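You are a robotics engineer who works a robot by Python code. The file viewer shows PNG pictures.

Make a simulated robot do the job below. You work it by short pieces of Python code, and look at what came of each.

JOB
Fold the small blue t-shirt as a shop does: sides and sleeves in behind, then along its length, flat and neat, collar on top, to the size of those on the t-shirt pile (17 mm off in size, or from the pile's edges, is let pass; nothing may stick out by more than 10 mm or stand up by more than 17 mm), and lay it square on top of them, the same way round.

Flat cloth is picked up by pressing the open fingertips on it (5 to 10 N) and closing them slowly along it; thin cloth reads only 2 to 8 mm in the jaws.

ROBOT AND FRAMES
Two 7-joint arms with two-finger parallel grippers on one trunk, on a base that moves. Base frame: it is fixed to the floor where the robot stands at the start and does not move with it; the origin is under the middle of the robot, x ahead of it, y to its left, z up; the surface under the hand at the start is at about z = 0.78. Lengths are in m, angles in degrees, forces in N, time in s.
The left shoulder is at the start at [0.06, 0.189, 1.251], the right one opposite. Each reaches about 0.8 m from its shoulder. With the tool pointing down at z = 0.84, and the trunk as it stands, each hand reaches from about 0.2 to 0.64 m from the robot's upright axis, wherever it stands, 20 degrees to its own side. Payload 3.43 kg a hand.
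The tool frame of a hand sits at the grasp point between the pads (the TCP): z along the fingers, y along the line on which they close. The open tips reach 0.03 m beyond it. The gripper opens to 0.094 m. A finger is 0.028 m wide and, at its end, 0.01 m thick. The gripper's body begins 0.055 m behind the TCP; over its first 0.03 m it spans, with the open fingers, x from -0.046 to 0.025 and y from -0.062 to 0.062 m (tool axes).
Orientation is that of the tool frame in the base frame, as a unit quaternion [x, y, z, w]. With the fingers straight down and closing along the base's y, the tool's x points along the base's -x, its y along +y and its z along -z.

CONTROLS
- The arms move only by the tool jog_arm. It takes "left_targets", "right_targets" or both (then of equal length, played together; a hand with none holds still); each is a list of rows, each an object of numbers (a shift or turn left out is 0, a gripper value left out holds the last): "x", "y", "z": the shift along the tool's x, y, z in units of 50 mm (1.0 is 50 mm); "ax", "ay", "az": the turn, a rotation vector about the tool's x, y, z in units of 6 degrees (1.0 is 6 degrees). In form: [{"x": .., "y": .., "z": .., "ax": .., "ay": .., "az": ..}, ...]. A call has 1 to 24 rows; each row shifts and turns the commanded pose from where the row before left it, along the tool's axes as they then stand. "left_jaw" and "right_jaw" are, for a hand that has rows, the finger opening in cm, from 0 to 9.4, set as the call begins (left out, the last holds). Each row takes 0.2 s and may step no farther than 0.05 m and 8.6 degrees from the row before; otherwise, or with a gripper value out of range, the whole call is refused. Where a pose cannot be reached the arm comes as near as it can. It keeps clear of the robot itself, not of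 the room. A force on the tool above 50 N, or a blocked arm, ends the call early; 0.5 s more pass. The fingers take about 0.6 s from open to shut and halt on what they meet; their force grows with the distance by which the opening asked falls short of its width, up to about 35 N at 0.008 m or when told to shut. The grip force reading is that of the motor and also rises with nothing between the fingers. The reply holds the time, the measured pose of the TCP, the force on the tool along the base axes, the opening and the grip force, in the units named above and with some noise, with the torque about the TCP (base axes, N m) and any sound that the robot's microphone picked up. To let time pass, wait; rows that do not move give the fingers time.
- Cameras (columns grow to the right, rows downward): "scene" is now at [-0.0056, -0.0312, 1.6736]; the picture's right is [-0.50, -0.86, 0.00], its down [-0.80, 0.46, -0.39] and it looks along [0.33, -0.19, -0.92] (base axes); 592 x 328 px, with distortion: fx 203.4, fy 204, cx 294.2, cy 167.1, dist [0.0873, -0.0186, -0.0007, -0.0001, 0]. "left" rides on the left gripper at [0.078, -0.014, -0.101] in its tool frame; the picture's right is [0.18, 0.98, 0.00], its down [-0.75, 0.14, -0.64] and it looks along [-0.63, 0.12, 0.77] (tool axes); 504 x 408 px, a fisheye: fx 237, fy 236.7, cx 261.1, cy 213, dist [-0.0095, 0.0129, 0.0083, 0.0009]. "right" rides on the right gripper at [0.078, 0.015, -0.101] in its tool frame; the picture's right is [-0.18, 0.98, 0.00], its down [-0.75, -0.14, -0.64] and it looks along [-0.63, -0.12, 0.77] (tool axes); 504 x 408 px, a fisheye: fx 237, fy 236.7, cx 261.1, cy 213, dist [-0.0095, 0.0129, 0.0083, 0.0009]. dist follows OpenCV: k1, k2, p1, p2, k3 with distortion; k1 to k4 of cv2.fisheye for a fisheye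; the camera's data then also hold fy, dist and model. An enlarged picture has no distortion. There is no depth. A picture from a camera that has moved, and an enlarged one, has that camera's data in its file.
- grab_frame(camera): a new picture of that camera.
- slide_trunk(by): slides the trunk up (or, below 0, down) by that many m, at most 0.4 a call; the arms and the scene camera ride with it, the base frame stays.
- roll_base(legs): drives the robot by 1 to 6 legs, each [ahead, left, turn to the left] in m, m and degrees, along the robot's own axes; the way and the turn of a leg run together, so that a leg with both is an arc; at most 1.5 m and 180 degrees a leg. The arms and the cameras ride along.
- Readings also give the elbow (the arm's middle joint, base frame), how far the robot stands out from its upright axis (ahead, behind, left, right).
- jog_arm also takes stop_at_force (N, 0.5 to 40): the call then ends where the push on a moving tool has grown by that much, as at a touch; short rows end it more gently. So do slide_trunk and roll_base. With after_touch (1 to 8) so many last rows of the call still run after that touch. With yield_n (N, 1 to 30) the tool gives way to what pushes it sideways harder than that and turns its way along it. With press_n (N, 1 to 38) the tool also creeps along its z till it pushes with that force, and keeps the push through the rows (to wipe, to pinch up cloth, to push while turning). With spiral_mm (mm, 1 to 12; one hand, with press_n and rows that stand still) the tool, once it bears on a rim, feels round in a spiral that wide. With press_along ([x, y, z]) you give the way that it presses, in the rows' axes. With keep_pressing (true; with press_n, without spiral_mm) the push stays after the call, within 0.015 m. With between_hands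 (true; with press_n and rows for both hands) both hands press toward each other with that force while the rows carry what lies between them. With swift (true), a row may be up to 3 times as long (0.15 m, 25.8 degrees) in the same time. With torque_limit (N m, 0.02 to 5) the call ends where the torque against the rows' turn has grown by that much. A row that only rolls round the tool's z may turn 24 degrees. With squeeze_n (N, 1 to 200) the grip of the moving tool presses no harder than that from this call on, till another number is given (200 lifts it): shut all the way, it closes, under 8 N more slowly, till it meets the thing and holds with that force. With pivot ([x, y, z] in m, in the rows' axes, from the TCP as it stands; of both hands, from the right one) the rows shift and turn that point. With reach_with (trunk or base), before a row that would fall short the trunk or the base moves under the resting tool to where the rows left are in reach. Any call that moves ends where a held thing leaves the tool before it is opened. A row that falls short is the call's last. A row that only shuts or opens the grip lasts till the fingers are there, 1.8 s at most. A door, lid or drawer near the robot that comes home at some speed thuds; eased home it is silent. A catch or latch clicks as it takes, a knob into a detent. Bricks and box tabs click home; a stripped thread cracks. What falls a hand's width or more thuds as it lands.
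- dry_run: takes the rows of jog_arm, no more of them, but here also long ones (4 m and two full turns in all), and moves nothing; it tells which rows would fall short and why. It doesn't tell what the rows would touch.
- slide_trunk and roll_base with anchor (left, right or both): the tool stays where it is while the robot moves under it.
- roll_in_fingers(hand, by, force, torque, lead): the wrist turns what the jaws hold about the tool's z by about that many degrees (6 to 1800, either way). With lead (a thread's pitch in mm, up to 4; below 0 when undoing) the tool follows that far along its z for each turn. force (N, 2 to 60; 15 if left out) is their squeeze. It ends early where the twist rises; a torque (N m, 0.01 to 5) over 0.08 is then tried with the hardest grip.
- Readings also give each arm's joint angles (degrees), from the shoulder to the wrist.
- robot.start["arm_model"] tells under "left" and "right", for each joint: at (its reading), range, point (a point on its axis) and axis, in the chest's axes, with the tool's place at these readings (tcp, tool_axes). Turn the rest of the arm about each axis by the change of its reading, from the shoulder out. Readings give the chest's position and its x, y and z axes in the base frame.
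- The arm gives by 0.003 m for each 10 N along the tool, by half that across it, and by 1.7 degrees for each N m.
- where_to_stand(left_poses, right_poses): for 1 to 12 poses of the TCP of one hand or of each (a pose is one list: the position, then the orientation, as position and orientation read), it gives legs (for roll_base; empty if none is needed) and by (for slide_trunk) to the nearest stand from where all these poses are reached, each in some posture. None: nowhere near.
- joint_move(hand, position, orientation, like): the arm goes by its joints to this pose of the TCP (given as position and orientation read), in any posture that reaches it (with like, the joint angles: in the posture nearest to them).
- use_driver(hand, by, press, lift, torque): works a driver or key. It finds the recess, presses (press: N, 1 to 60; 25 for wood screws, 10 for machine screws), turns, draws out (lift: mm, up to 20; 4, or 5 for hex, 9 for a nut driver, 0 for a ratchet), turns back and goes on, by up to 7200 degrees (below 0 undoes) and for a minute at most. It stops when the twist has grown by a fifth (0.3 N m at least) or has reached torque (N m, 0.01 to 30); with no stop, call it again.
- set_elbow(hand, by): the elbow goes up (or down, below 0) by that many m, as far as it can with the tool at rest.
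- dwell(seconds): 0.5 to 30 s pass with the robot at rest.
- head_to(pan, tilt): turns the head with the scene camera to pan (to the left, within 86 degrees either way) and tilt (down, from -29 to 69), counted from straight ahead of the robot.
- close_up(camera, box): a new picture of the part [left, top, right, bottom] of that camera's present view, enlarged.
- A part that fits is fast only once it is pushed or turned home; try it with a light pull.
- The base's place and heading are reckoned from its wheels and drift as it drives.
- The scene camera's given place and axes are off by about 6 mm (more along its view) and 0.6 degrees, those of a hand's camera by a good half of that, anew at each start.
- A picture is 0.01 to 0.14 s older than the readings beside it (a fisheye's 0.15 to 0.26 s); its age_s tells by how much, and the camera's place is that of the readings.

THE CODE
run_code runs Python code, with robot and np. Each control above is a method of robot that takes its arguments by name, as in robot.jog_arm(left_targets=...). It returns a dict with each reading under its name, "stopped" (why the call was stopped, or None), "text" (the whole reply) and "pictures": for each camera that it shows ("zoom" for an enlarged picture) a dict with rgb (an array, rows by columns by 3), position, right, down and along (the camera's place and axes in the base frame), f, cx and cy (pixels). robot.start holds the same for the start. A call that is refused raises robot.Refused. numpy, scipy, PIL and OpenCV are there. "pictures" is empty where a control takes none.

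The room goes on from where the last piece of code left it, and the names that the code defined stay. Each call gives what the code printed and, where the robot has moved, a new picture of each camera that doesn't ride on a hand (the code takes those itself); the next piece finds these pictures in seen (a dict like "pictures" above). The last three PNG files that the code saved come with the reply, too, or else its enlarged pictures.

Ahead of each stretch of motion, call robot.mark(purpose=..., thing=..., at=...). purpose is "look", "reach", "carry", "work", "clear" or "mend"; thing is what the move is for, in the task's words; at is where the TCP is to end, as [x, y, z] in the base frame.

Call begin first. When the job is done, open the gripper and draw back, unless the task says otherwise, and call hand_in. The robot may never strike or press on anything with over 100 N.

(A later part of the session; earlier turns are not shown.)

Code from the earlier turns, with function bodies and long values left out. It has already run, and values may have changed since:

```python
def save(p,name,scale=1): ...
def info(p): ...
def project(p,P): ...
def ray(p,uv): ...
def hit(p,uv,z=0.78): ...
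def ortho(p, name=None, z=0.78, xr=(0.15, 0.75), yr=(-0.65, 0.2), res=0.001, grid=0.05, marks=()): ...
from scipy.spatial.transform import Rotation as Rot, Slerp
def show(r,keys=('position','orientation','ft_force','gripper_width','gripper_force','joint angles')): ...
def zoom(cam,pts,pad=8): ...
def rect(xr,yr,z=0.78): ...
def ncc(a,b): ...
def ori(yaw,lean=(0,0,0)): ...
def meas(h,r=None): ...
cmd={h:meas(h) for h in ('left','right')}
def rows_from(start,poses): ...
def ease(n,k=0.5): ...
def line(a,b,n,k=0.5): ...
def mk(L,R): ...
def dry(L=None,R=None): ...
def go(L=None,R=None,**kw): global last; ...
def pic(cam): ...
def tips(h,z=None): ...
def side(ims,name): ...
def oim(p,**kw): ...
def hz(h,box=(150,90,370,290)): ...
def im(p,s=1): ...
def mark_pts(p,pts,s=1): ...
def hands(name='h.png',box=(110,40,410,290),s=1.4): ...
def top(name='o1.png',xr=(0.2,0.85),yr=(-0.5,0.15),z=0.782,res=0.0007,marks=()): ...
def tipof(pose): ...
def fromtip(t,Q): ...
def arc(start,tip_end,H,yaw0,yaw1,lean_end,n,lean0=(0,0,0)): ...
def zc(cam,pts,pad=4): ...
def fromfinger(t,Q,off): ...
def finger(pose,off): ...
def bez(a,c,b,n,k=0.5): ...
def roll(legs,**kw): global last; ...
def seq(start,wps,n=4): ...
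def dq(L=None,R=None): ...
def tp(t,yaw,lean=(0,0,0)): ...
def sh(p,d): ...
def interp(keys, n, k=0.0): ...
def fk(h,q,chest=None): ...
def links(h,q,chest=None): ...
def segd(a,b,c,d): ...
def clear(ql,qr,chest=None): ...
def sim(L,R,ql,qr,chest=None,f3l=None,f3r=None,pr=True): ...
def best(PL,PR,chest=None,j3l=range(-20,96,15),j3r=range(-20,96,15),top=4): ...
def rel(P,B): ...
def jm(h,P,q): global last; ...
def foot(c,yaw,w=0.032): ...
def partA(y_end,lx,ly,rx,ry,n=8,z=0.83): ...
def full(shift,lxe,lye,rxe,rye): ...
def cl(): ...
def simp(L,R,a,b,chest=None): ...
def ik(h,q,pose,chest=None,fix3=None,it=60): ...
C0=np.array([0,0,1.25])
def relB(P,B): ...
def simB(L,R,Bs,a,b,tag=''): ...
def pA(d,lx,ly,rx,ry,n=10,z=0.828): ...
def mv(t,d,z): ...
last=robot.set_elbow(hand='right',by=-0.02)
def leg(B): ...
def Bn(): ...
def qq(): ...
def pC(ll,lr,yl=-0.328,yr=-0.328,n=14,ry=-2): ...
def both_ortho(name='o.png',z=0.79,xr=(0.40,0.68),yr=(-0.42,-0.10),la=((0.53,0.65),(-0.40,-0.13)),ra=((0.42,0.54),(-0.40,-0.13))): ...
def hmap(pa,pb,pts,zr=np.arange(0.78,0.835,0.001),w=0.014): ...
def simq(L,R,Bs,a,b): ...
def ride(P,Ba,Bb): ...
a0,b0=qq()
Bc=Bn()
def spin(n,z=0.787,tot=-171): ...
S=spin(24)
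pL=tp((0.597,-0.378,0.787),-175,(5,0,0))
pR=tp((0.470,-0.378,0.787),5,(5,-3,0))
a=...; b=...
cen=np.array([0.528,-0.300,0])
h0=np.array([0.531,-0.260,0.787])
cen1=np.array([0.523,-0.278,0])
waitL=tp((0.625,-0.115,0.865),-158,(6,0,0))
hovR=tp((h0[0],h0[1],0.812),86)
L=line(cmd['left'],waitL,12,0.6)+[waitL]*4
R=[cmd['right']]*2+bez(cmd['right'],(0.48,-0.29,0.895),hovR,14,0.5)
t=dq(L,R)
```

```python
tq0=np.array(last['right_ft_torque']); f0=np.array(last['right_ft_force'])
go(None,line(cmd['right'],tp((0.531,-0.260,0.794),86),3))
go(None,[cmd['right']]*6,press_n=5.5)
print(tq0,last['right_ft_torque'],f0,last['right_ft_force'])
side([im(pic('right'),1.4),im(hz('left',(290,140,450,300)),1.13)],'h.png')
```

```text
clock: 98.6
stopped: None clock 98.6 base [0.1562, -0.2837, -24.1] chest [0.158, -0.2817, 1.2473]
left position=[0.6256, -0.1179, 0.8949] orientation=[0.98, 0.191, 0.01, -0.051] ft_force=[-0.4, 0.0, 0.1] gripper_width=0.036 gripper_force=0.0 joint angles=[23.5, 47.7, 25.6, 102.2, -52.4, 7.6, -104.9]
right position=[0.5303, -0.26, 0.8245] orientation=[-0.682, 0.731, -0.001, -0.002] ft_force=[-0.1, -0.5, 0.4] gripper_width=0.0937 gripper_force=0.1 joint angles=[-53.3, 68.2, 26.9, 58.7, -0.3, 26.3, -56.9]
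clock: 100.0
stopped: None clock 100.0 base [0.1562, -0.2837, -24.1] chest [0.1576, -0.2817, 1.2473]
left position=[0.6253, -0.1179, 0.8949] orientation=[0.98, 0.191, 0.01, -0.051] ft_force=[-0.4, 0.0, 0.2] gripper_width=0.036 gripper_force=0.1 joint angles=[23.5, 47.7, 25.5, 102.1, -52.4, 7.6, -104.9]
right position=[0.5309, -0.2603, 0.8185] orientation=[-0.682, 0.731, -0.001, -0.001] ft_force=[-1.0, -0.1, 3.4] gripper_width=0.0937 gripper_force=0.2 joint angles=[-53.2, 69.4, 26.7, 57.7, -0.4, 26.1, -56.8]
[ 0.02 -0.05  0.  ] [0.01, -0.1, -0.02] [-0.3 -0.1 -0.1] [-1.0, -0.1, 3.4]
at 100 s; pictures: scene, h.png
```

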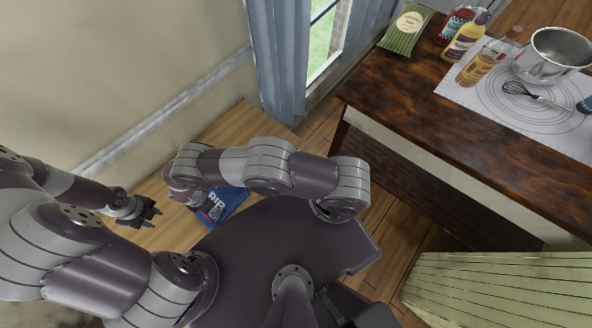

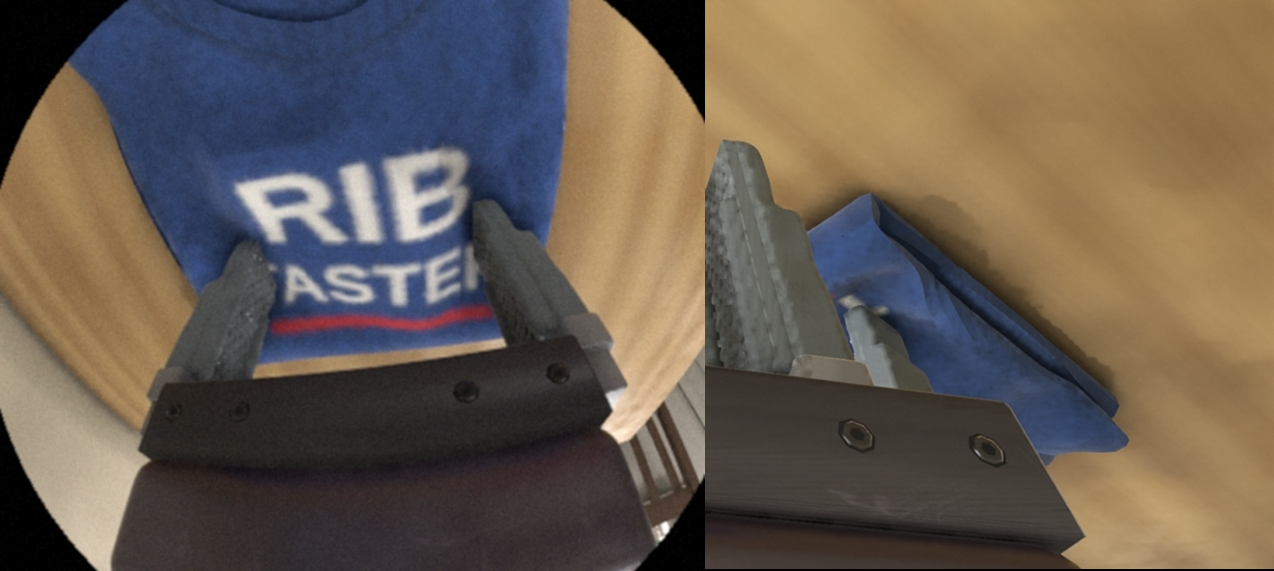

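```python
h0=tipof(cmd['right']); TOT=-169
def spinp(s,z):
    p=cen+(cen1-cen)*min(1,s*2)+Rot.from_euler('z',TOT*s,degrees=True).apply(h0*[1,1,0]-cen); p[2]=z
    return tp(p,86+TOT*s)
robot.mark(purpose='work',thing='turn the folded blue t-shirt round on the table',at=spinp(1,h0[2])[0].round(3).tolist())
go(None,[spinp(0.355*s,h0[2]) for s in ease(10,0.5)],press_n=5)
print(last['right_ft_torque'],cl())
side([im(pic('right'),1.4),im(pic('left'),1.4)],'h.png')
```

```text
clock: 102.4
stopped: None clock 102.4 base [0.1562, -0.2837, -24.1] chest [0.1577, -0.2817, 1.2473]
left position=[0.6254, -0.1179, 0.8949] orientation=[0.98, 0.191, 0.01, -0.051] ft_force=[-0.4, -0.1, 0.3] gripper_width=0.036 gripper_force=0.0 joint angles=[23.5, 47.7, 25.5, 102.2, -52.4, 7.6, -104.9]
right position=[0.5601, -0.266, 0.8178] orientation=[-0.227, 0.974, 0.0, 0.001] ft_force=[-0.3, 0.4, 4.9] gripper_width=0.0937 gripper_force=0.0 joint angles=[-50.9, 74.1, 22.7, 52.1, -0.2, 30.9, 0.6]
[-0.04, -0.09, 0.09] (np.float64(0.05), 'body', 'wrist')
at 103 s; pictures: scene, h.png
```

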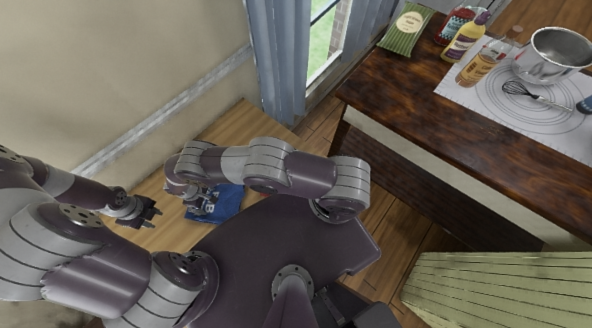

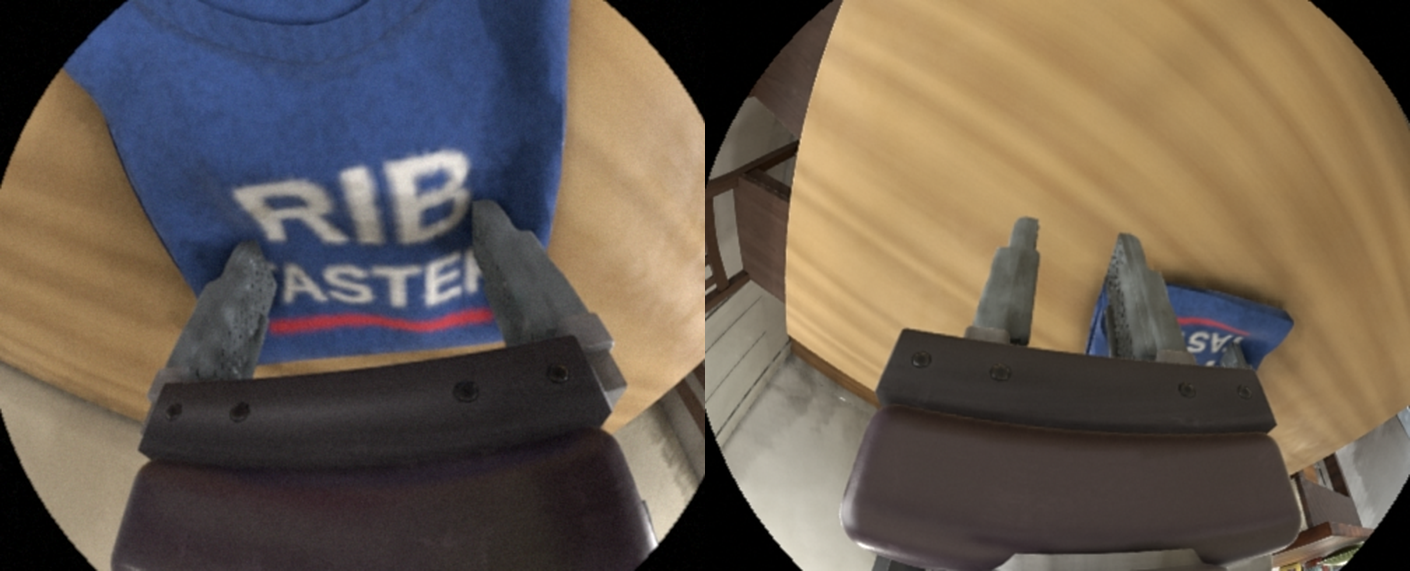

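```python
zt=tipof(cmd['right'])[2]
go(None,[spinp(0.355+0.645*s,zt) for s in ease(18,0.5)],press_n=5)
print(last['right_ft_torque'],cl())
side([im(pic('right'),1.4),im(pic('left'),1.4)],'h.png')
zs=zoom('scene',rect((0.26,0.65),(-0.66,-0.14),0.8),pad=2); ortho(zs,'o1.png',z=0.80,xr=(0.22,0.68),yr=(-0.68,-0.12),res=0.0005,grid=0.02);
```

```text
clock: 106.9
stopped: None clock 106.9 base [0.1562, -0.2837, -24.1] chest [0.1576, -0.2819, 1.2473]
left position=[0.6253, -0.1178, 0.895] orientation=[0.98, 0.191, 0.01, -0.051] ft_force=[-0.4, 0.1, 0.1] gripper_width=0.036 gripper_force=0.0 joint angles=[23.5, 47.7, 25.5, 102.2, -52.4, 7.6, -104.9]
right position=[0.5274, -0.3176, 0.8176] orientation=[0.665, 0.747, 0.001, -0.002] ft_force=[0.3, -0.1, 5.4] gripper_width=0.0934 gripper_force=0.1 joint angles=[-46.5, 64.9, 30.7, 63.9, 0.6, 20.4, 104.9]
[-0.01, -0.07, 0.08] (np.float64(0.087), 'body', 'cam')
at 107 s; pictures: scene, h.png, o1.png
```

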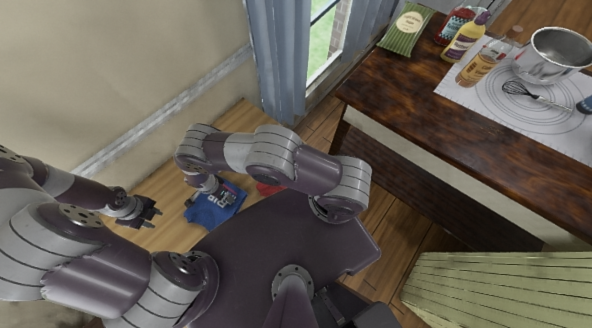

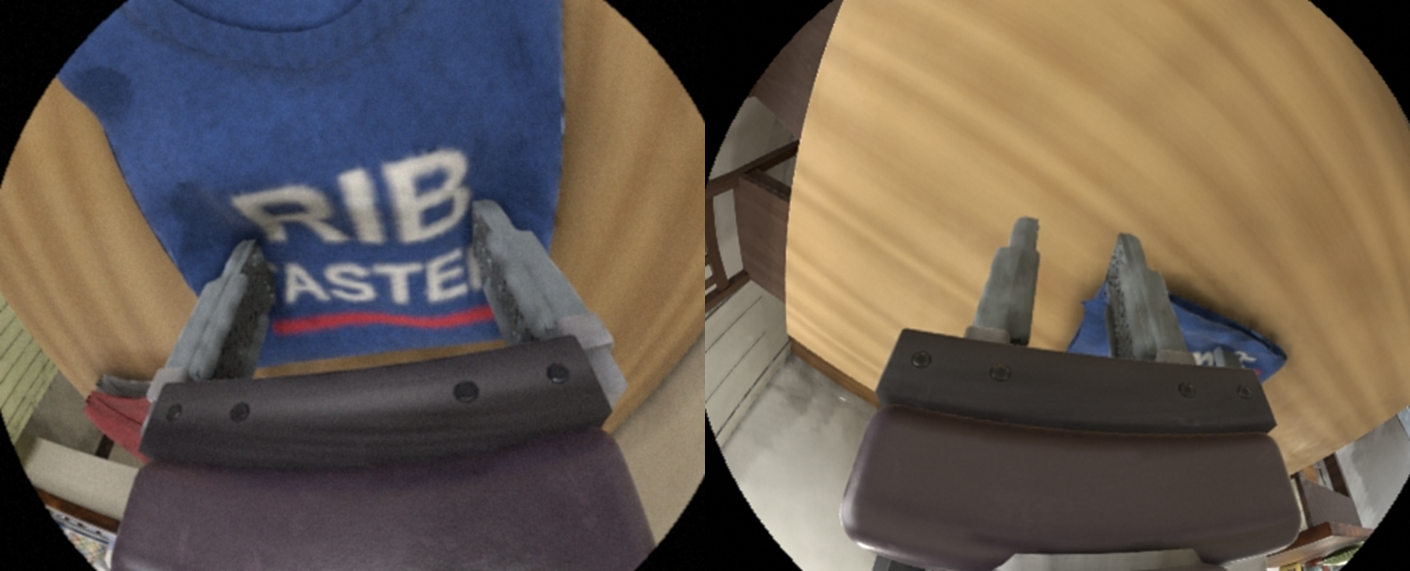

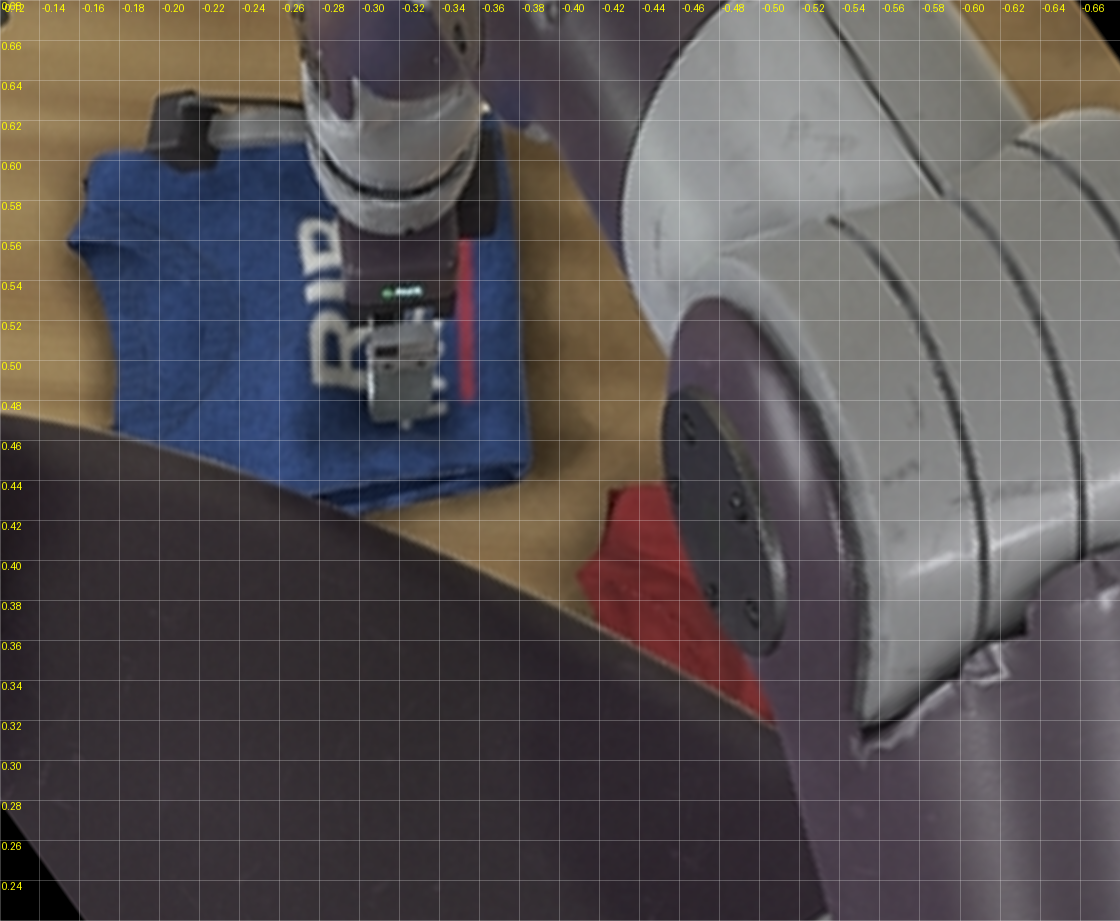

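```python
hL=tp((0.596,-0.372,0.832),-175,(5,0,0)); hR=tp((0.468,-0.380,0.832),5.5,(5,-3,0))
upR=sh(cmd['right'],(0,0,0.03))
R=line(cmd['right'],upR,2,0)+bez(upR,(0.49,-0.36,0.875),hR,13,0.4)
L=[cmd['left']]*2+line(cmd['left'],hL,13,0.6)
a,b=simB(L,R,Bn(),*qq(),'both')
a,b=simB([cmd['left']]*15,R,Bn(),*qq(),'right only')
for j3 in (55,65,75):
    b2,_=ik('right',b,relB(hR,Bn()),C0,j3); print(j3,fk('right',b2,C0)[2][3][2]-fk('right',b,C0)[2][3][2])
    a3,b3=simB(line(cmd['left'],hL,10),[hR]*10,Bn(),a,b2,'left comes')
    simB(line(hL,sh(hL,(0,0,-0.045)),3),line(hR,sh(hR,(0,0,-0.045)),3),Bn(),a3,b3,'down')
```

```text
both [82, 79, 83, 80, 75, 65, 50, 38, 29, 27, 28, 31, 34, 37, 40] ('body', 'body') err 0.0001 [ -16.   68.    4.   95.  -14.   16. -122.] [-38.  32.  69.  66.  24.  10. -16.]
right only [82, 79, 87, 88, 90, 93, 96, 100, 105, 111, 117, 123, 129, 135, 139] ('body', 'cam') err 0.0001 [  23.   48.   25.  102.  -52.    8. -105.] [-38.  32.  69.  66.  24.  10. -16.]
55 0.007286604628507609
left comes [124, 116, 106, 95, 82, 66, 55, 48, 39, 29] ('j4', 'fore0') err 0.0001 [ -16.   69.    3.   95.  -14.   16. -122.] [-38.  39.  55.  78.  42.   6. -34.]
down [29, 30, 31] ('j4', 'fore0') err 0.0 [ -16.   76.    4.   89.  -15.   15. -120.] [-38.  46.  60.  66.  44.   6. -36.]
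65 0.0022158888503260865
left comes [130, 123, 113, 101, 83, 66, 55, 48, 43, 39] ('j4', 'fore0') err 0.0001 [ -16.   69.    3.   95.  -14.   16. -122.] [-38.  34.  65.  69.  27.   9. -19.]
down [39, 39, 39] ('j4', 'fore0') err 0.0 [ -16.   76.    4.   89.  -15.   15. -120.] [-38.  42.  68.  59.  31.   8. -22.]
75 -0.004555555538291678
left comes [139, 131, 121, 105, 83, 66, 55, 48, 43, 40] ('body', 'body') err 0.0001 [ -16.   69.    3.   95.  -14.   16. -122.] [-38.  29.  75.  60.  19.  13. -11.]
down [40, 40, 40] ('body', 'body') err 0.0 [ -16.   76.    4.   89.  -15.   15. -120.] [-38.  39.  75.  51.  22.  11. -14.]
at 107 s; pictures: none, as the robot has not moved
```

```python
t=dq(L,R); print(t)
if 'every row' in t:
    robot.mark(purpose='reach',thing='fold edge of the blue t-shirt',at=[0.596,-0.372,0.817])
    go(L[:2],R[:2]); go(L[2:],R[2:],right_jaw=3.6); print(cl())
    za=zc('left',rect((0.50,0.64),(-0.41,-0.15),0.80)); zb=zc('right',rect((0.40,0.56),(-0.41,-0.15),0.80))
    kw=dict(z=0.795,xr=(0.39,0.67),yr=(-0.44,-0.13),res=0.0005,grid=0.02)
    side([oim(za,marks=foot((0.596,-0.372),-175,0.036),**kw),oim(zb,marks=foot((0.468,-0.380),5.5,0.036),**kw)],'o.png')
    side([im(pic('left'),1.4),im(pic('right'),1.4)],'h.png')
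```

```text
every row is in reach
clock: 108.2
stopped: None clock 108.2 base [0.1562, -0.2837, -24.1] chest [0.1577, -0.282, 1.2472]
left position=[0.6253, -0.1179, 0.895] orientation=[0.98, 0.191, 0.01, -0.051] ft_force=[-0.1, -0.1, 0.1] gripper_width=0.036 gripper_force=0.0 joint angles=[23.6, 47.7, 25.5, 102.2, -52.4, 7.6, -104.9]
right position=[0.5267, -0.3191, 0.8452] orientation=[0.666, 0.746, 0.0, -0.002] ft_force=[0.3, -0.4, -0.1] gripper_width=0.0937 gripper_force=0.1 joint angles=[-46.4, 59.3, 31.6, 68.1, 0.5, 21.0, 105.0]
clock: 111.3
stopped: None clock 111.3 base [0.1562, -0.2837, -24.1] chest [0.1575, -0.2832, 1.2473]
left position=[0.5955, -0.3748, 0.8615] orientation=[0.998, 0.045, 0.003, -0.044] ft_force=[-0.1, -0.3, -0.3] gripper_width=0.036 gripper_force=0.1 joint angles=[-15.7, 67.4, 4.8, 95.6, -14.5, 15.8, -120.9]
right position=[0.4651, -0.3842, 0.8597] orientation=[-0.049, 0.998, 0.041, 0.027] ft_force=[-0.5, -0.3, 0.1] gripper_width=0.036 gripper_force=0.0 joint angles=[-38.1, 32.5, 67.2, 67.4, 24.5, 9.7, -15.9]
(np.float64(0.041), 'body', 'body')
at 111 s; pictures: scene, o.png, h.png
```

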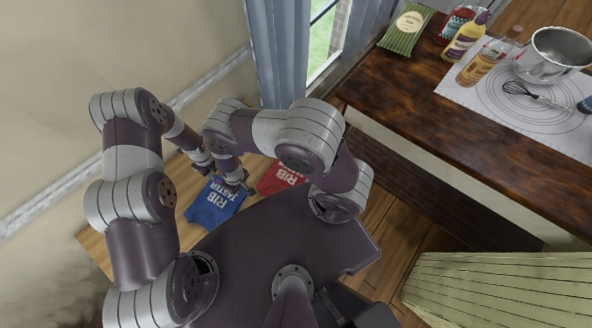

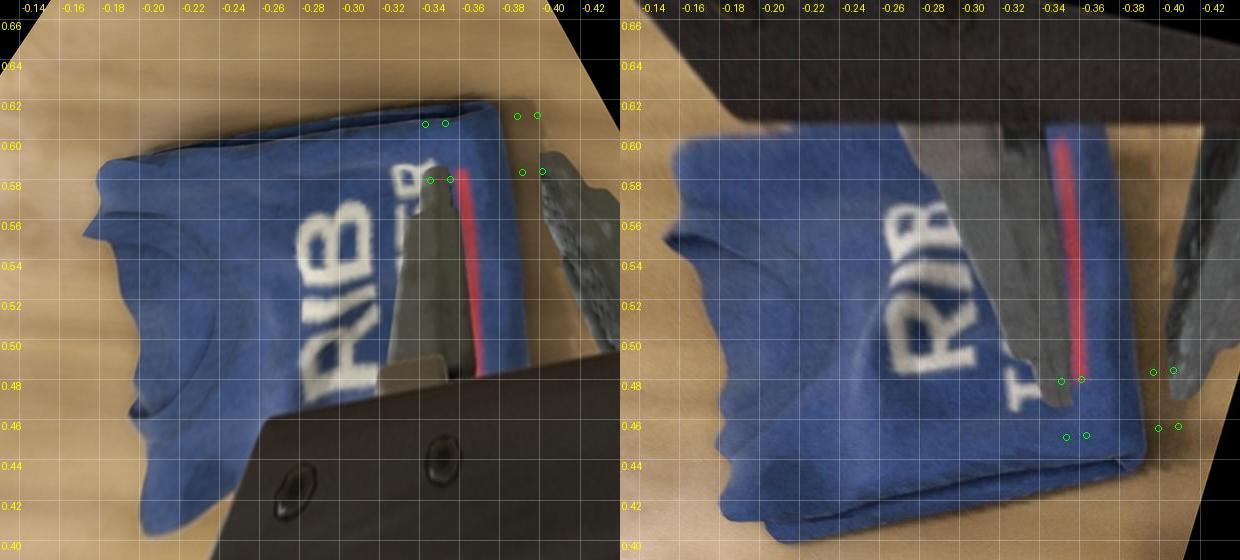

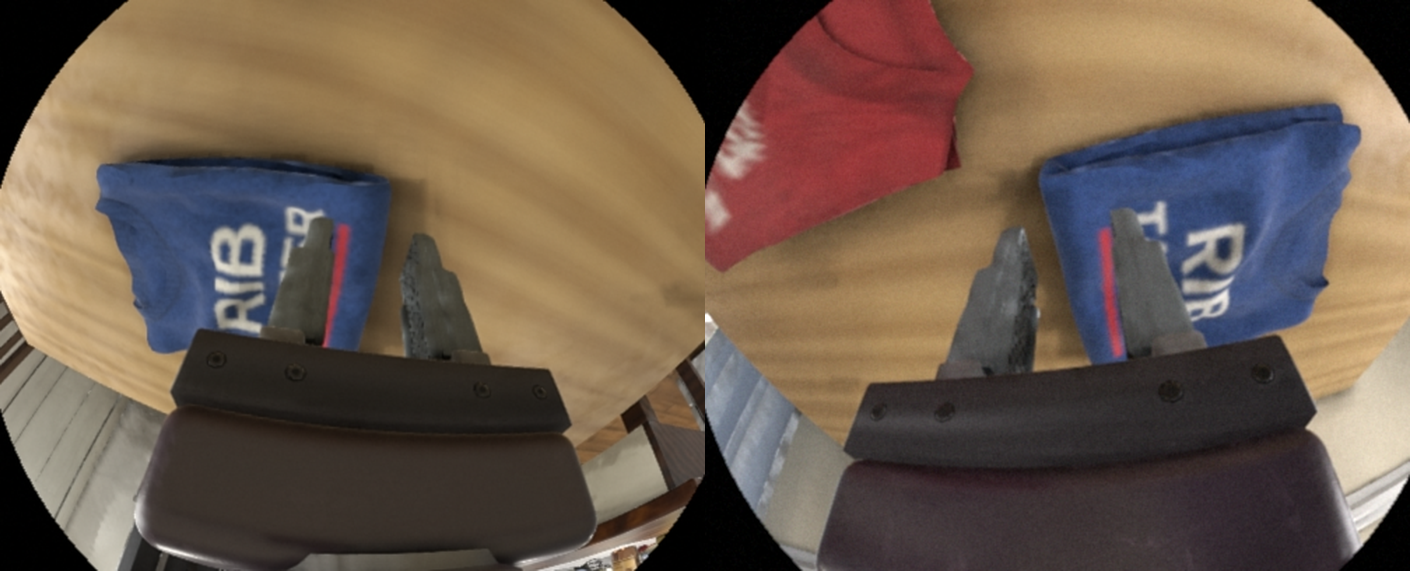

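```python
gL=tp((0.592,-0.380,0.792),-172.5,(5,0.6,0)); gR=tp((0.466,-0.390,0.792),7.5,(5,-0.5,0))
L=line(cmd['left'],gL,5,0.8); R=line(cmd['right'],gR,5,0.8)
simB(L,R,Bn(),*qq(),'down')
go(L,R)
tq={h:np.array(last[h+'_ft_torque']) for h in cmd}; ff={h:np.array(last[h+'_ft_force']) for h in cmd}
go([cmd['left']]*6,[cmd['right']]*6,press_n=6)
for h in cmd: print(h,np.array(last[h+'_ft_force'])-ff[h],np.array(last[h+'_ft_torque'])-tq[h],tipof(meas(h)))
side([im(hz('left',(170,100,330,240)),1.4),im(hz('right',(200,100,360,240)),1.4)],'h0.png')
```

```text
down [39, 38, 36, 35, 34] ('body', 'body') err 0.0001 [ -17.   75.    4.   89.  -12.   16. -120.] [-36.  42.  67.  59.  24.  12. -20.]
clock: 113.3
stopped: None clock 113.3 base [0.1562, -0.2837, -24.1] chest [0.1576, -0.2834, 1.2473]
left position=[0.5924, -0.3832, 0.8211] orientation=[0.997, 0.067, -0.002, -0.046] ft_force=[-0.1, 0.1, 0.1] gripper_width=0.0362 gripper_force=0.1 joint angles=[-16.8, 74.7, 4.9, 88.6, -13.1, 16.0, -118.5]
right position=[0.4653, -0.3934, 0.8198] orientation=[-0.065, 0.997, 0.046, 0.008] ft_force=[-0.5, -0.1, 0.1] gripper_width=0.036 gripper_force=0.2 joint angles=[-35.9, 41.8, 67.2, 58.6, 25.3, 11.8, -20.7]
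clock: 114.9
stopped: None clock 114.9 base [0.1562, -0.2837, -24.1] chest [0.1571, -0.2834, 1.2473]
left position=[0.5922, -0.3825, 0.8152] orientation=[0.997, 0.066, -0.002, -0.046] ft_force=[0.7, 0.0, 3.1] gripper_width=0.036 gripper_force=0.0 joint angles=[-16.7, 75.6, 5.0, 87.8, -13.5, 15.8, -118.2]
right position=[0.4652, -0.3929, 0.815] orientation=[-0.065, 0.997, 0.047, 0.007] ft_force=[-0.6, -1.2, 4.7] gripper_width=0.036 gripper_force=0.0 joint angles=[-35.9, 42.8, 67.3, 57.5, 25.9, 11.9, -21.2]
left [ 0.8 -0.1  3. ] [ 0.02  0.02 -0.02] [ 0.59189835 -0.37975753  0.78532714]
right [-0.1 -1.1  4.6] [0.11 0.03 0.  ] [ 0.46543532 -0.39006256  0.78513541]
at 115 s; pictures: scene, h0.png
```

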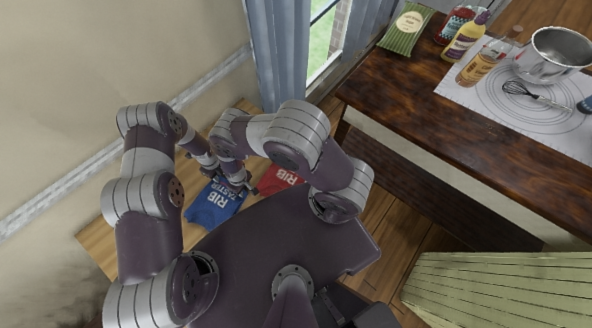

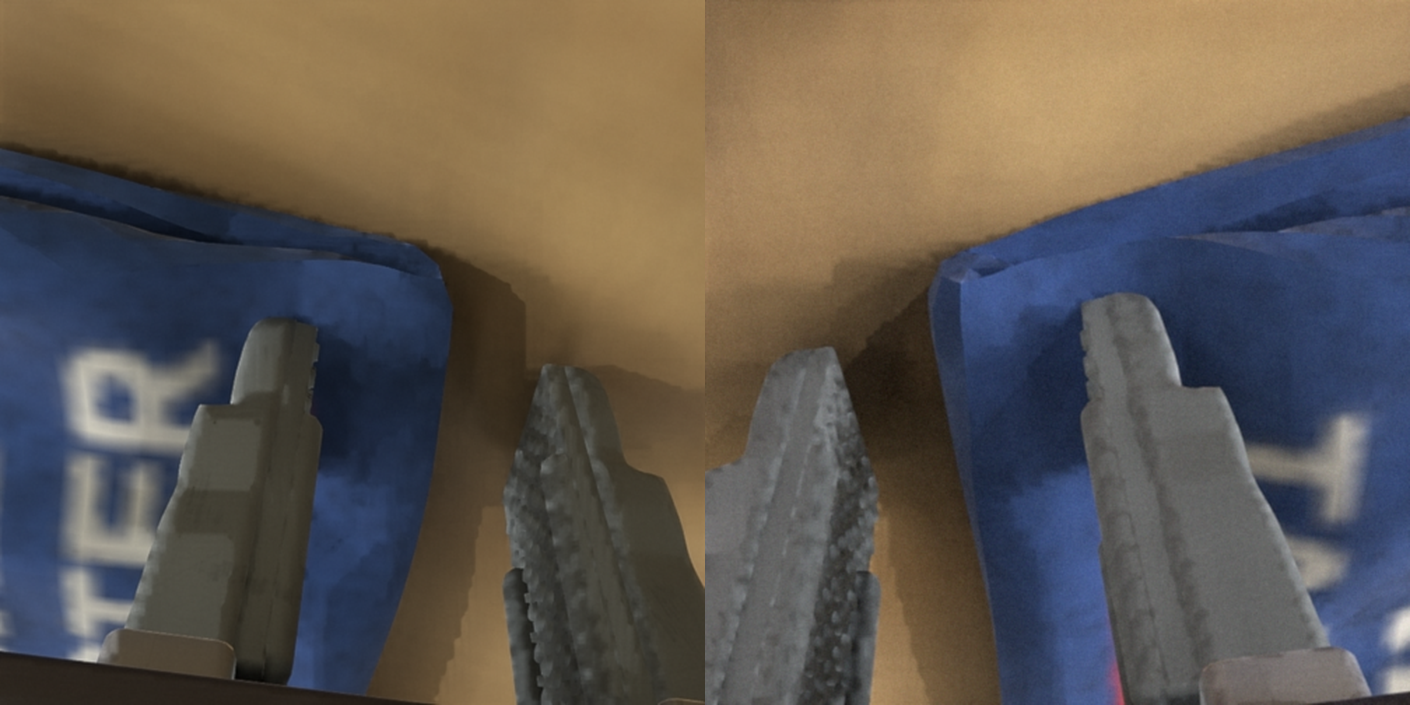

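```python
robot.mark(purpose='work',thing='pinch the fold of the blue t-shirt',at=[0.592,-0.382,0.815])
go([cmd['left']]*8,[cmd['right']]*8,press_n=6,left_jaw=0,right_jaw=0,squeeze_n=7)
side([im(hz('left',(170,100,330,240)),1.4),im(hz('right',(200,100,360,240)),1.4)],'h0.png')
side([im(pic('left'),1.4),im(pic('right'),1.4)],'h.png')
```

```text
clock: 118.4
stopped: None clock 118.4 base [0.1562, -0.2837, -24.1] chest [0.1566, -0.2833, 1.2472]
left position=[0.5922, -0.3822, 0.8164] orientation=[0.997, 0.066, 0.001, -0.045] ft_force=[-1.0, -0.7, 6.1] gripper_width=0.0093 gripper_force=5.7 joint angles=[-16.7, 75.3, 5.2, 88.0, -14.0, 15.4, -117.8]
right position=[0.4657, -0.3923, 0.8162] orientation=[-0.066, 0.997, 0.044, 0.006] ft_force=[-0.1, 0.4, 4.9] gripper_width=0.0139 gripper_force=4.7 joint angles=[-36.2, 43.3, 65.9, 58.6, 24.4, 11.8, -19.6]
at 118 s; pictures: scene, h0.png, h.png
```

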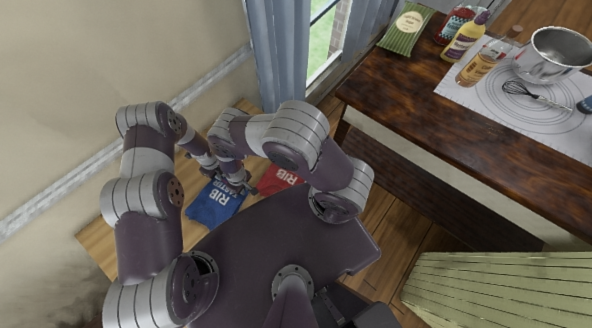

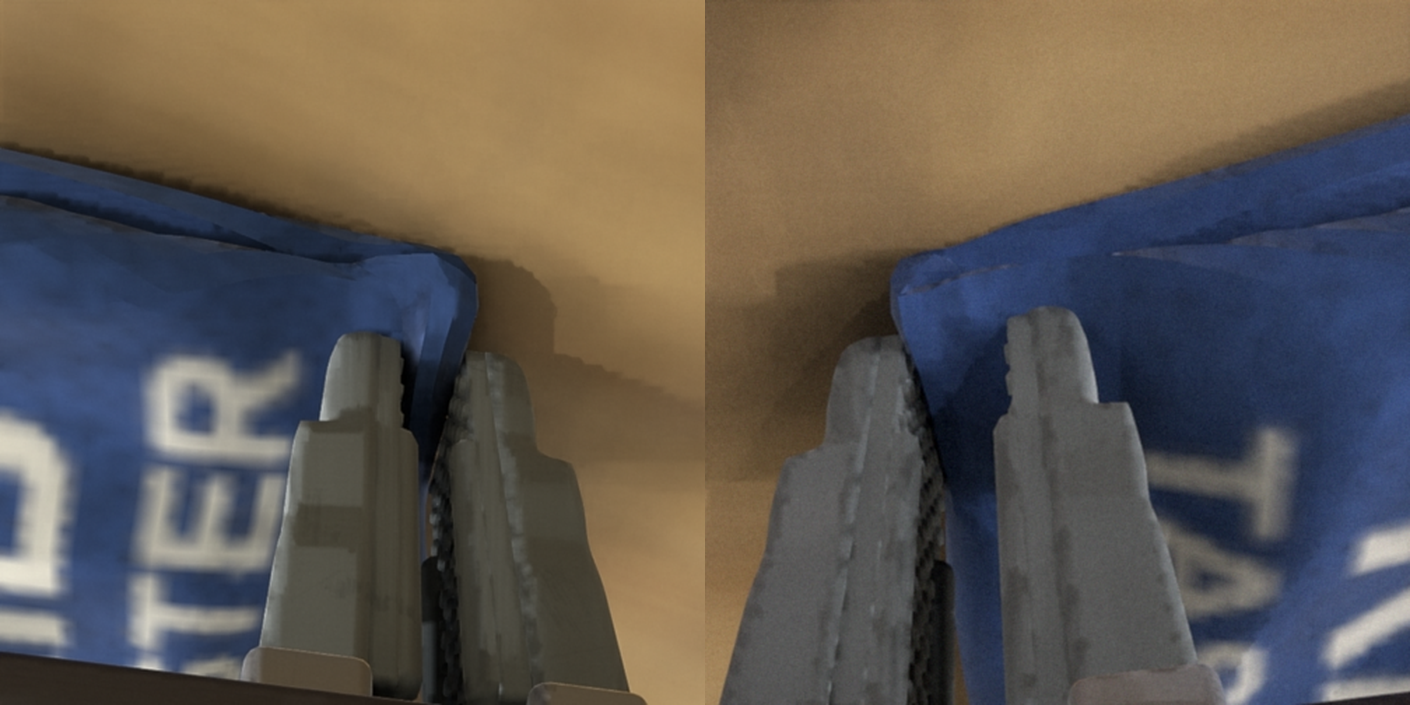

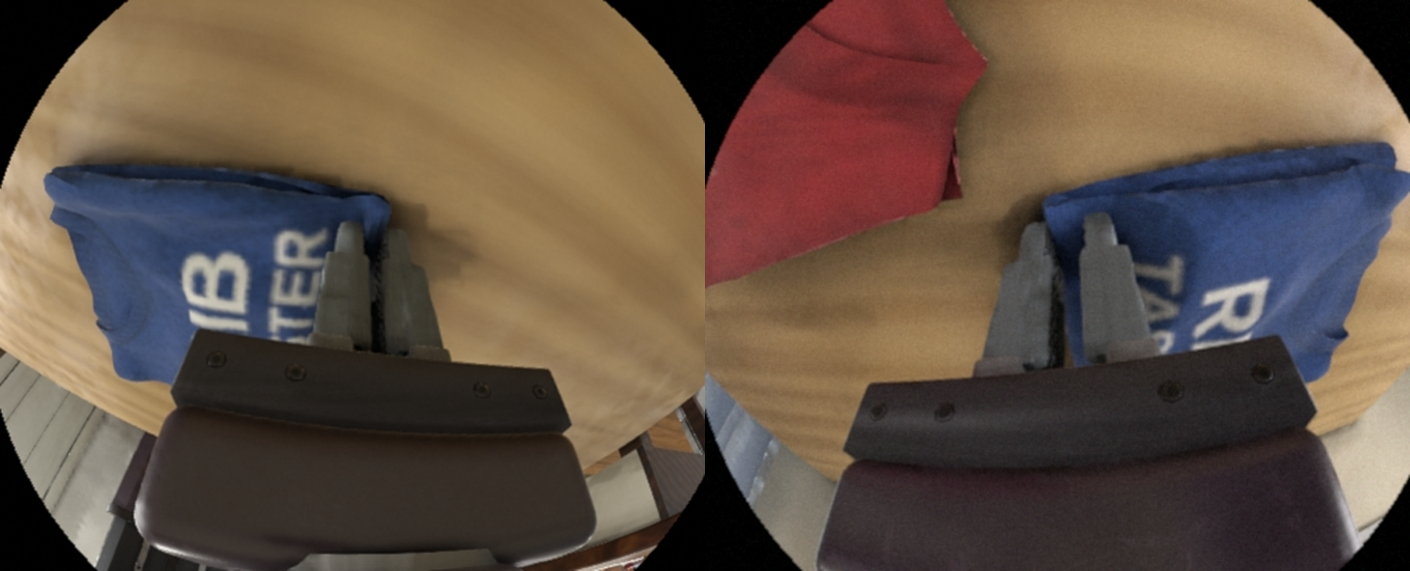

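```python
go([cmd['left']]*4,[cmd['right']]*4,press_n=5,left_jaw=0,right_jaw=0,squeeze_n=25)
side([im(hz('left',(200,110,310,220)),1.4),im(hz('right',(225,110,335,220)),1.4)],'h0.png')
```

```text
clock: 119.9
stopped: None clock 119.9 base [0.1562, -0.2837, -24.1] chest [0.1563, -0.2831, 1.2472]
left position=[0.5921, -0.3822, 0.8176] orientation=[0.997, 0.066, 0.001, -0.046] ft_force=[-1.3, 0.6, 5.7] gripper_width=0.0058 gripper_force=22.0 joint angles=[-16.7, 75.2, 5.2, 88.0, -14.3, 15.6, -117.5]
right position=[0.4658, -0.3927, 0.8182] orientation=[-0.065, 0.997, 0.045, 0.008] ft_force=[-1.2, -0.2, 7.6] gripper_width=0.0067 gripper_force=21.4 joint angles=[-36.0, 42.7, 66.4, 58.5, 24.9, 11.9, -20.2]
at 120 s; pictures: scene, h0.png
```

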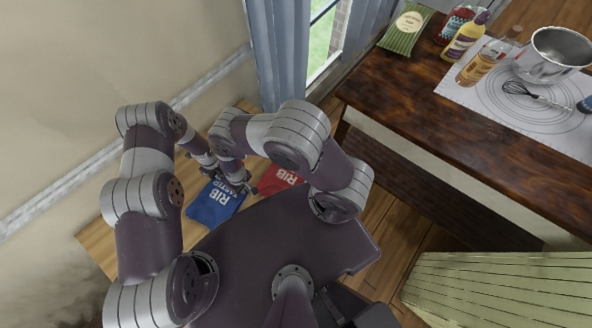

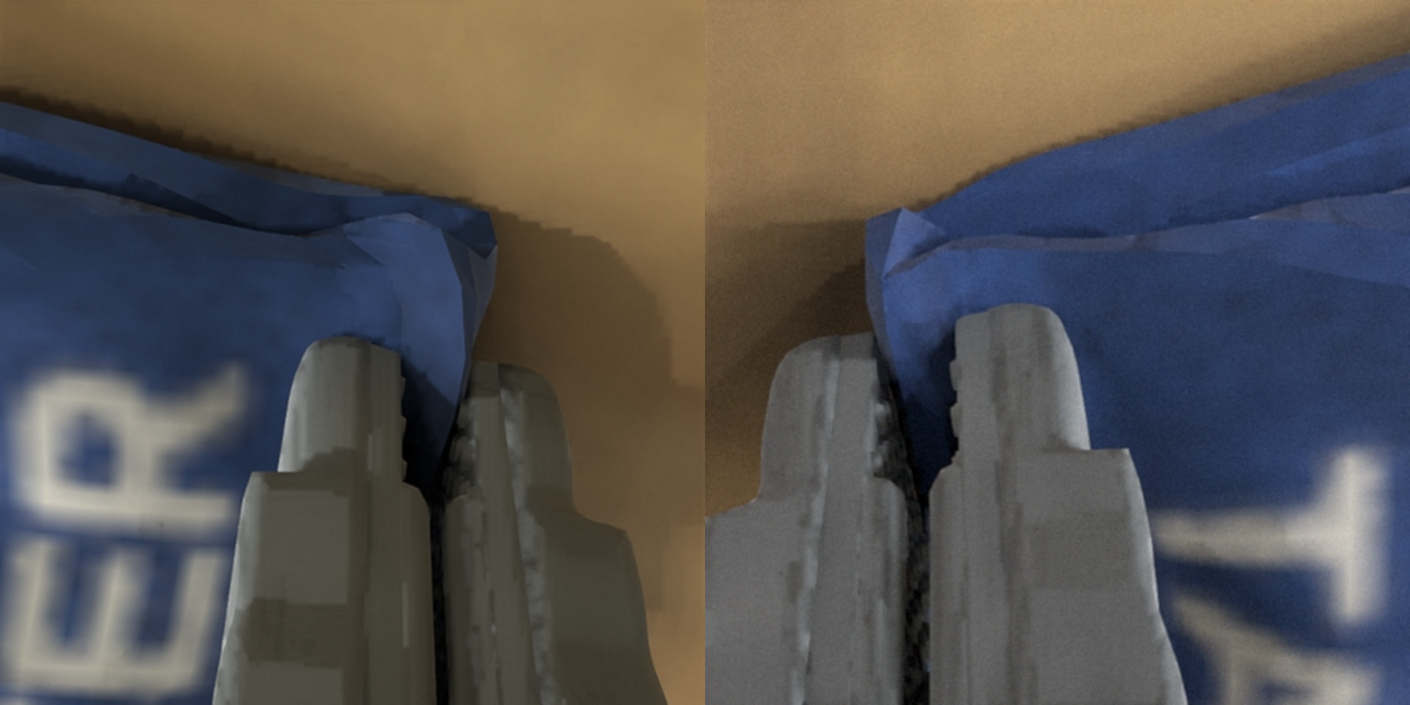

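```python
print('base rear corner',hit(l2b,(92,78),0.184) if 'l2b' in globals() else '')
tL=tipof(cmd['left']); tR=tipof(cmd['right']); Bc=Bn(); a0,b0=qq(); print(tL,tR,Bc)
half=(tL-tR)*[0.5,0.5,0]; c0=(tL+tR)/2; ang0=np.degrees(np.arctan2(half[1],half[0])); print(half,c0,ang0)
def pair(c,dyaw=0,lx=5,lyl=0.6,lyr=-0.5,lxr=None):
    Rz=Rot.from_euler('z',dyaw,degrees=True); hh=Rz.apply(half); c=np.asarray(c,float)
    return tp(c+hh,-172.5+dyaw,(lx,lyl,0)),tp(c-hh,7.5+dyaw,(lx if lxr is None else lxr,lyr,0))
def pairs(keys,n,k=0.4):
    from scipy.interpolate import PchipInterpolator
    K=np.array(keys,float); f=PchipInterpolator(K[:,0],K[:,1:])
    P=[pair(v[:3],v[3],v[4],0.6,v[5]) for v in f(ease(n,k))]
    return [p[0] for p in P],[p[1] for p in P]
for B2 in ([-0.03,-0.47,-24],[-0.03,-0.49,-24],[-0.02,-0.46,-16],[-0.05,-0.50,-30]):
    B2=np.array([*B2,Bc[3]]); print('---',B2)
    dh=B2[2]-Bc[2]
    startL,startR=pair((0.338,-0.385,1.02),-2,5,0.6,-0.5)
    uL,uR=ride(startL,B2,Bc),ride(startR,B2,Bc); print('hang at',tipof(uL).round(3),tipof(uR).round(3))
    L=line(cmd['left'],uL,8);R=line(cmd['right'],uR,8)
    a,b=simB(L,R,Bc,a0,b0,'lift')
    L2,R2=pairs([[0,0.338,-0.385,1.02,-2,5,-0.5],[0.2,0.343,-0.43,1.0,-2,6,-0.5],[0.75,0.356,-0.55,0.885,-2,14,-1],[1,0.362,-0.609,0.835,-2,22,-1]],12)
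    simB(L2,R2,B2,a,b,'lay')
    print(dq(L+[ride(p,B2,Bc) for p in L2],R+[ride(p,B2,Bc) for p in R2])[:250])
```

```text
base rear corner 
[ 0.59197772 -0.37944565  0.78772696] [ 0.46610296 -0.38997778  0.7883253 ] [  0.1563  -0.2831 -24.1      1.2472]
[ 0.06293738  0.00526607 -0.        ] [ 0.52904034 -0.38471171  0.78802613] 4.7828839387230335
--- [ -0.03    -0.47   -24.       1.2472]
hang at [ 0.588 -0.196  1.02 ] [ 0.461 -0.202  1.02 ]
lift [34, 34, 34, 31, 21, 16, 11, 5] ('j3', 'fore') err 0.0001 [   9.   31.    2.  129.  -13.   21. -147.] [-62.  22.  41.  78.   6.  37.  28.]
lay [12, 19, 29, 34, 35, 35, 35, 35, 35, 35, 35, 35] ('j3', 'fore') err 0.0 [ -25.   84.   -5.   68.  -18.   52. -112.] [-18.  34.  75.  52.  49.  30. -56.]
right hand would fall short: row 7, 8 (row 7: the arm would meet the robot's body; short by 0.026 m and 0.0 degrees; another posture of the arm reaches the last pose; with reach_with the robot looks for a place from which the rows are in reach)
--- [ -0.03    -0.49   -24.       1.2472]
hang at [ 0.588 -0.176  1.02 ] [ 0.461 -0.182  1.02 ]
lift [34, 34, 31, 27, 15, 8, 2, -5] ('j3', 'fore') err 0.0001 [  12.   31.    1.  130.  -14.   20. -149.] [-64.  24.  39.  75.   6.  38.  30.]
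lay [1, 9, 18, 26, 34, 35, 35, 35, 35, 35, 35, 35] ('j3', 'fore') err 0.0 [ -23.   81.   -4.   73.  -19.   48. -112.] [-22.  33.  76.  52.  51.  29. -55.]
right hand would fall short: row 6, 7, 8 (row 6: the arm would meet the robot's body; short by 0.014 m and 0.0 degrees; another posture of the arm reaches the last pose; with reach_with the robot looks for a place from which the rows are in reach)
--- [ -0.02    -0.46   -16.       1.2472]
hang at [ 0.584 -0.265  1.02 ] [ 0.458 -0.253  1.02 ]
lift [34, 34, 34, 34, 34, 31, 30, 27] ('j3', 'fore') err 0.0 [  -3.   33.    2.  125.  -11.   24. -145.] [-57.  15.  43.  86.   7.  32.  30.]
lay [33, 34, 34, 34, 35, 35, 35, 35, 35, 35, 35, 31] ('body', 'body') err 0.0457 [ -34.   93.  -18.   68.  -17.   55. -113.] [ -8.  25.  88.  51.  50.  29. -60.]
left hand would fall short: row 20 (row 20: joint 6 at its end (1 is at the shoulder); short by 0.008 m and 1.0 degrees; no clear posture reaches the last pose from here; it does with the base 0.0 m ahead and -0.1 to the left; it does with the tool t
--- [ -0.05    -0.5    -30.       1.2472]
hang at [ 0.593 -0.119  1.02 ] [ 0.468 -0.138  1.02 ]
lift [34, 32, 29, 21, 8, -2, -11, -20] ('j3', 'fore') err 0.0001 [  23.   32.   -0.  131.  -15.   20. -153.] [-68.  32.  35.  67.   5.  43.  28.]
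lay [-14, -6, 3, 11, 19, 28, 35, 35, 35, 35, 35, 35] ('j3', 'fore') err 0.0 [ -15.   80.   -3.   78.  -22.   44. -112.] [-29.  43.  62.  52.  47.  31. -49.]
right hand would fall short: row 6, 7, 8, 9, 10, 11 (row 6: the arm would meet the robot's body; short by 0.035 m and 0.0 degrees; the last pose is in reach with the trunk moved by 0.05 m; with reach_with the robot looks for a place from which the ro
at 120 s; pictures: scene
```

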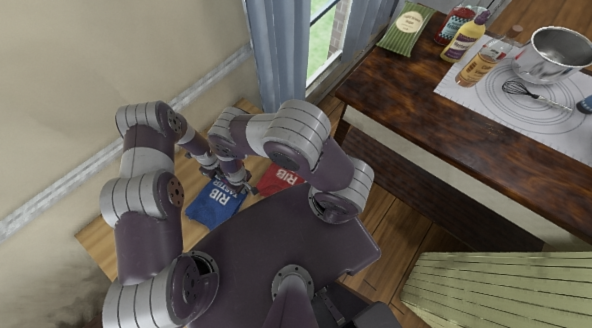

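```python
def plan(B2,lean,ys=-0.39,zs_=1.02):
    B2=np.array([*B2,Bc[3]]); print('---',B2,lean)
    startL,startR=pair((0.338,ys,zs_),-2,5,0.6,-0.5)
    uL,uR=ride(startL,B2,Bc),ride(startR,B2,Bc); print('hang at',tipof(uL).round(3),tipof(uR).round(3))
    L=line(cmd['left'],uL,8);R=line(cmd['right'],uR,8)
    a,b=simB(L,R,Bc,a0,b0,'lift')
    L2,R2=pairs([[0,0.338,ys,zs_,-2,5,-0.5],[0.2,0.343,-0.43,1.0,-2,6,-0.5],[0.7,0.356,-0.55,0.885,-2,lean*0.6,-1],[0.9,0.362,-0.609,0.835,-2,lean,-1],[1,0.365,-0.65,0.85,-2,5,-1]],14,0)
    simB(L2,R2,B2,a,b,'lay')
    print(dq(L+[ride(p,B2,Bc) for p in L2],R+[ride(p,B2,Bc) for p in R2])[:200])
plan([-0.035,-0.485,-17],18); plan([-0.03,-0.50,-14],20); plan([-0.025,-0.505,-12],22); plan([-0.03,-0.48,-18],18)
```

```text
--- [ -0.035   -0.485  -17.       1.2472] 18
hang at [ 0.601 -0.24   1.02 ] [ 0.475 -0.23   1.02 ]
lift [34, 34, 34, 34, 28, 24, 22, 18] ('j3', 'fore') err 0.0 [   2.   33.    1.  124.  -12.   24. -149.] [-58.  20.  41.  80.   6.  35.  31.]
lay [24, 31, 34, 34, 35, 35, 35, 34, 32, 30, 31, 34, 35, 27] ('j3', 'fore') err 0.0001 [ -27.   78.   -5.   73.   -5.   38. -126.] [-18.  31.  62.  74.  24.  13. -27.]
every row is in reach
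--- [ -0.03    -0.5    -14.       1.2472] 20
hang at [ 0.601 -0.247  1.02 ] [ 0.475 -0.231  1.02 ]
lift [34, 33, 33, 33, 27, 23, 21, 17] ('j3', 'fore') err 0.0 [   1.   34.    1.  123.  -12.   24. -151.] [-58.  20.  41.  80.   6.  35.  34.]
lay [23, 30, 34, 34, 35, 35, 35, 32, 30, 29, 31, 34, 35, 24] ('j3', 'fore') err 0.0001 [ -29.   78.   -4.   74.   -5.   37. -127.] [-18.  28.  66.  75.  27.  11. -27.]
every row is in reach
--- [ -0.025   -0.505  -12.       1.2472] 22
hang at [ 0.598 -0.257  1.02 ] [ 0.473 -0.237  1.02 ]
lift [34, 33, 33, 33, 28, 24, 21, 18] ('j3', 'fore') err 0.0 [  -1.   34.    1.  123.  -12.   24. -151.] [-58.  20.  41.  82.   6.  34.  36.]
lay [24, 31, 34, 34, 35, 35, 32, 30, 29, 29, 32, 35, 35, 23] ('j4', 'fore0') err 0.0001 [ -31.   77.   -3.   74.   -5.   36. -127.] [-17.  25.  70.  74.  29.  10. -28.]
every row is in reach
--- [ -0.03    -0.48   -18.       1.2472] 18
hang at [ 0.595 -0.236  1.02 ] [ 0.469 -0.229  1.02 ]
lift [34, 34, 34, 34, 28, 24, 21, 17] ('j3', 'fore') err 0.0 [   2.   33.    1.  125.  -12.   23. -148.] [-59.  19.  41.  81.   6.  35.  30.]
lay [24, 30, 34, 34, 35, 35, 35, 35, 34, 32, 33, 35, 35, 28] ('j3', 'fore') err 0.0001 [ -27.   78.   -4.   74.   -5.   37. -125.] [-19.  31.  63.  74.  24.  13. -28.]
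every row is in reach
at 120 s; pictures: scene
```

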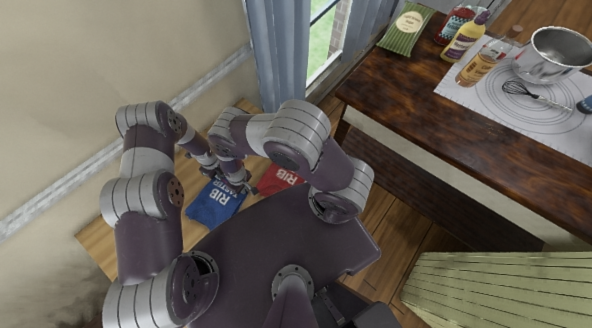

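```python
B2=np.array([-0.035,-0.49,-16,Bc[3]])
sL_,sR_=pair((0.338,-0.385,1.02),-2,5,0.6,-0.5); uL,uR=ride(sL_,B2,Bc),ride(sR_,B2,Bc)
cu=(tipof(uL)+tipof(uR))/2; print(cu)
L,R=pairs([[0,*c0,0,5,-0.5],[0.4,c0[0],c0[1]+0.006,0.815,0,5,-0.5],[1,c0[0]-0.001,c0[1]+0.035,0.87,0,5,-0.5]],8,0.6)
simB(L,R,Bc,a0,b0,'lift')
robot.mark(purpose='carry',thing='folded blue t-shirt, onto the t-shirt pile',at=[0.425,-0.615,0.865])
go(L,R); print(cl())
side([im(pic('left'),1.4),im(pic('right'),1.4)],'h.png')
side([im(hz('left',(130,100,330,260)),1.4),im(hz('right',(200,100,400,260)),1.4)],'h0.png')
```

```text
[ 0.54037345 -0.23170368  1.02      ]
lift [34, 34, 34, 34, 34, 34, 34, 34] ('body', 'body') err 0.0001 [ -13.   60.    6.  103.  -14.   15. -122.] [-41.  29.  61.  74.  18.  15.  -7.]
clock: 121.9
stopped: None clock 121.9 base [0.1562, -0.2837, -24.1] chest [0.1575, -0.2829, 1.247]
left position=[0.5922, -0.3472, 0.8978] orientation=[0.997, 0.065, -0.004, -0.043] ft_force=[-0.6, -0.4, 0.2] gripper_width=0.0043 gripper_force=19.6 joint angles=[-12.6, 59.2, 6.8, 102.9, -13.8, 15.1, -122.2]
right position=[0.4652, -0.3574, 0.897] orientation=[-0.065, 0.997, 0.043, 0.004] ft_force=[-0.4, -0.1, -0.5] gripper_width=0.0055 gripper_force=19.9 joint angles=[-41.9, 29.4, 60.4, 73.7, 17.5, 15.5, -6.7]
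(np.float64(0.034), 'body', 'body')
at 122 s; pictures: scene, h.png, h0.png
```

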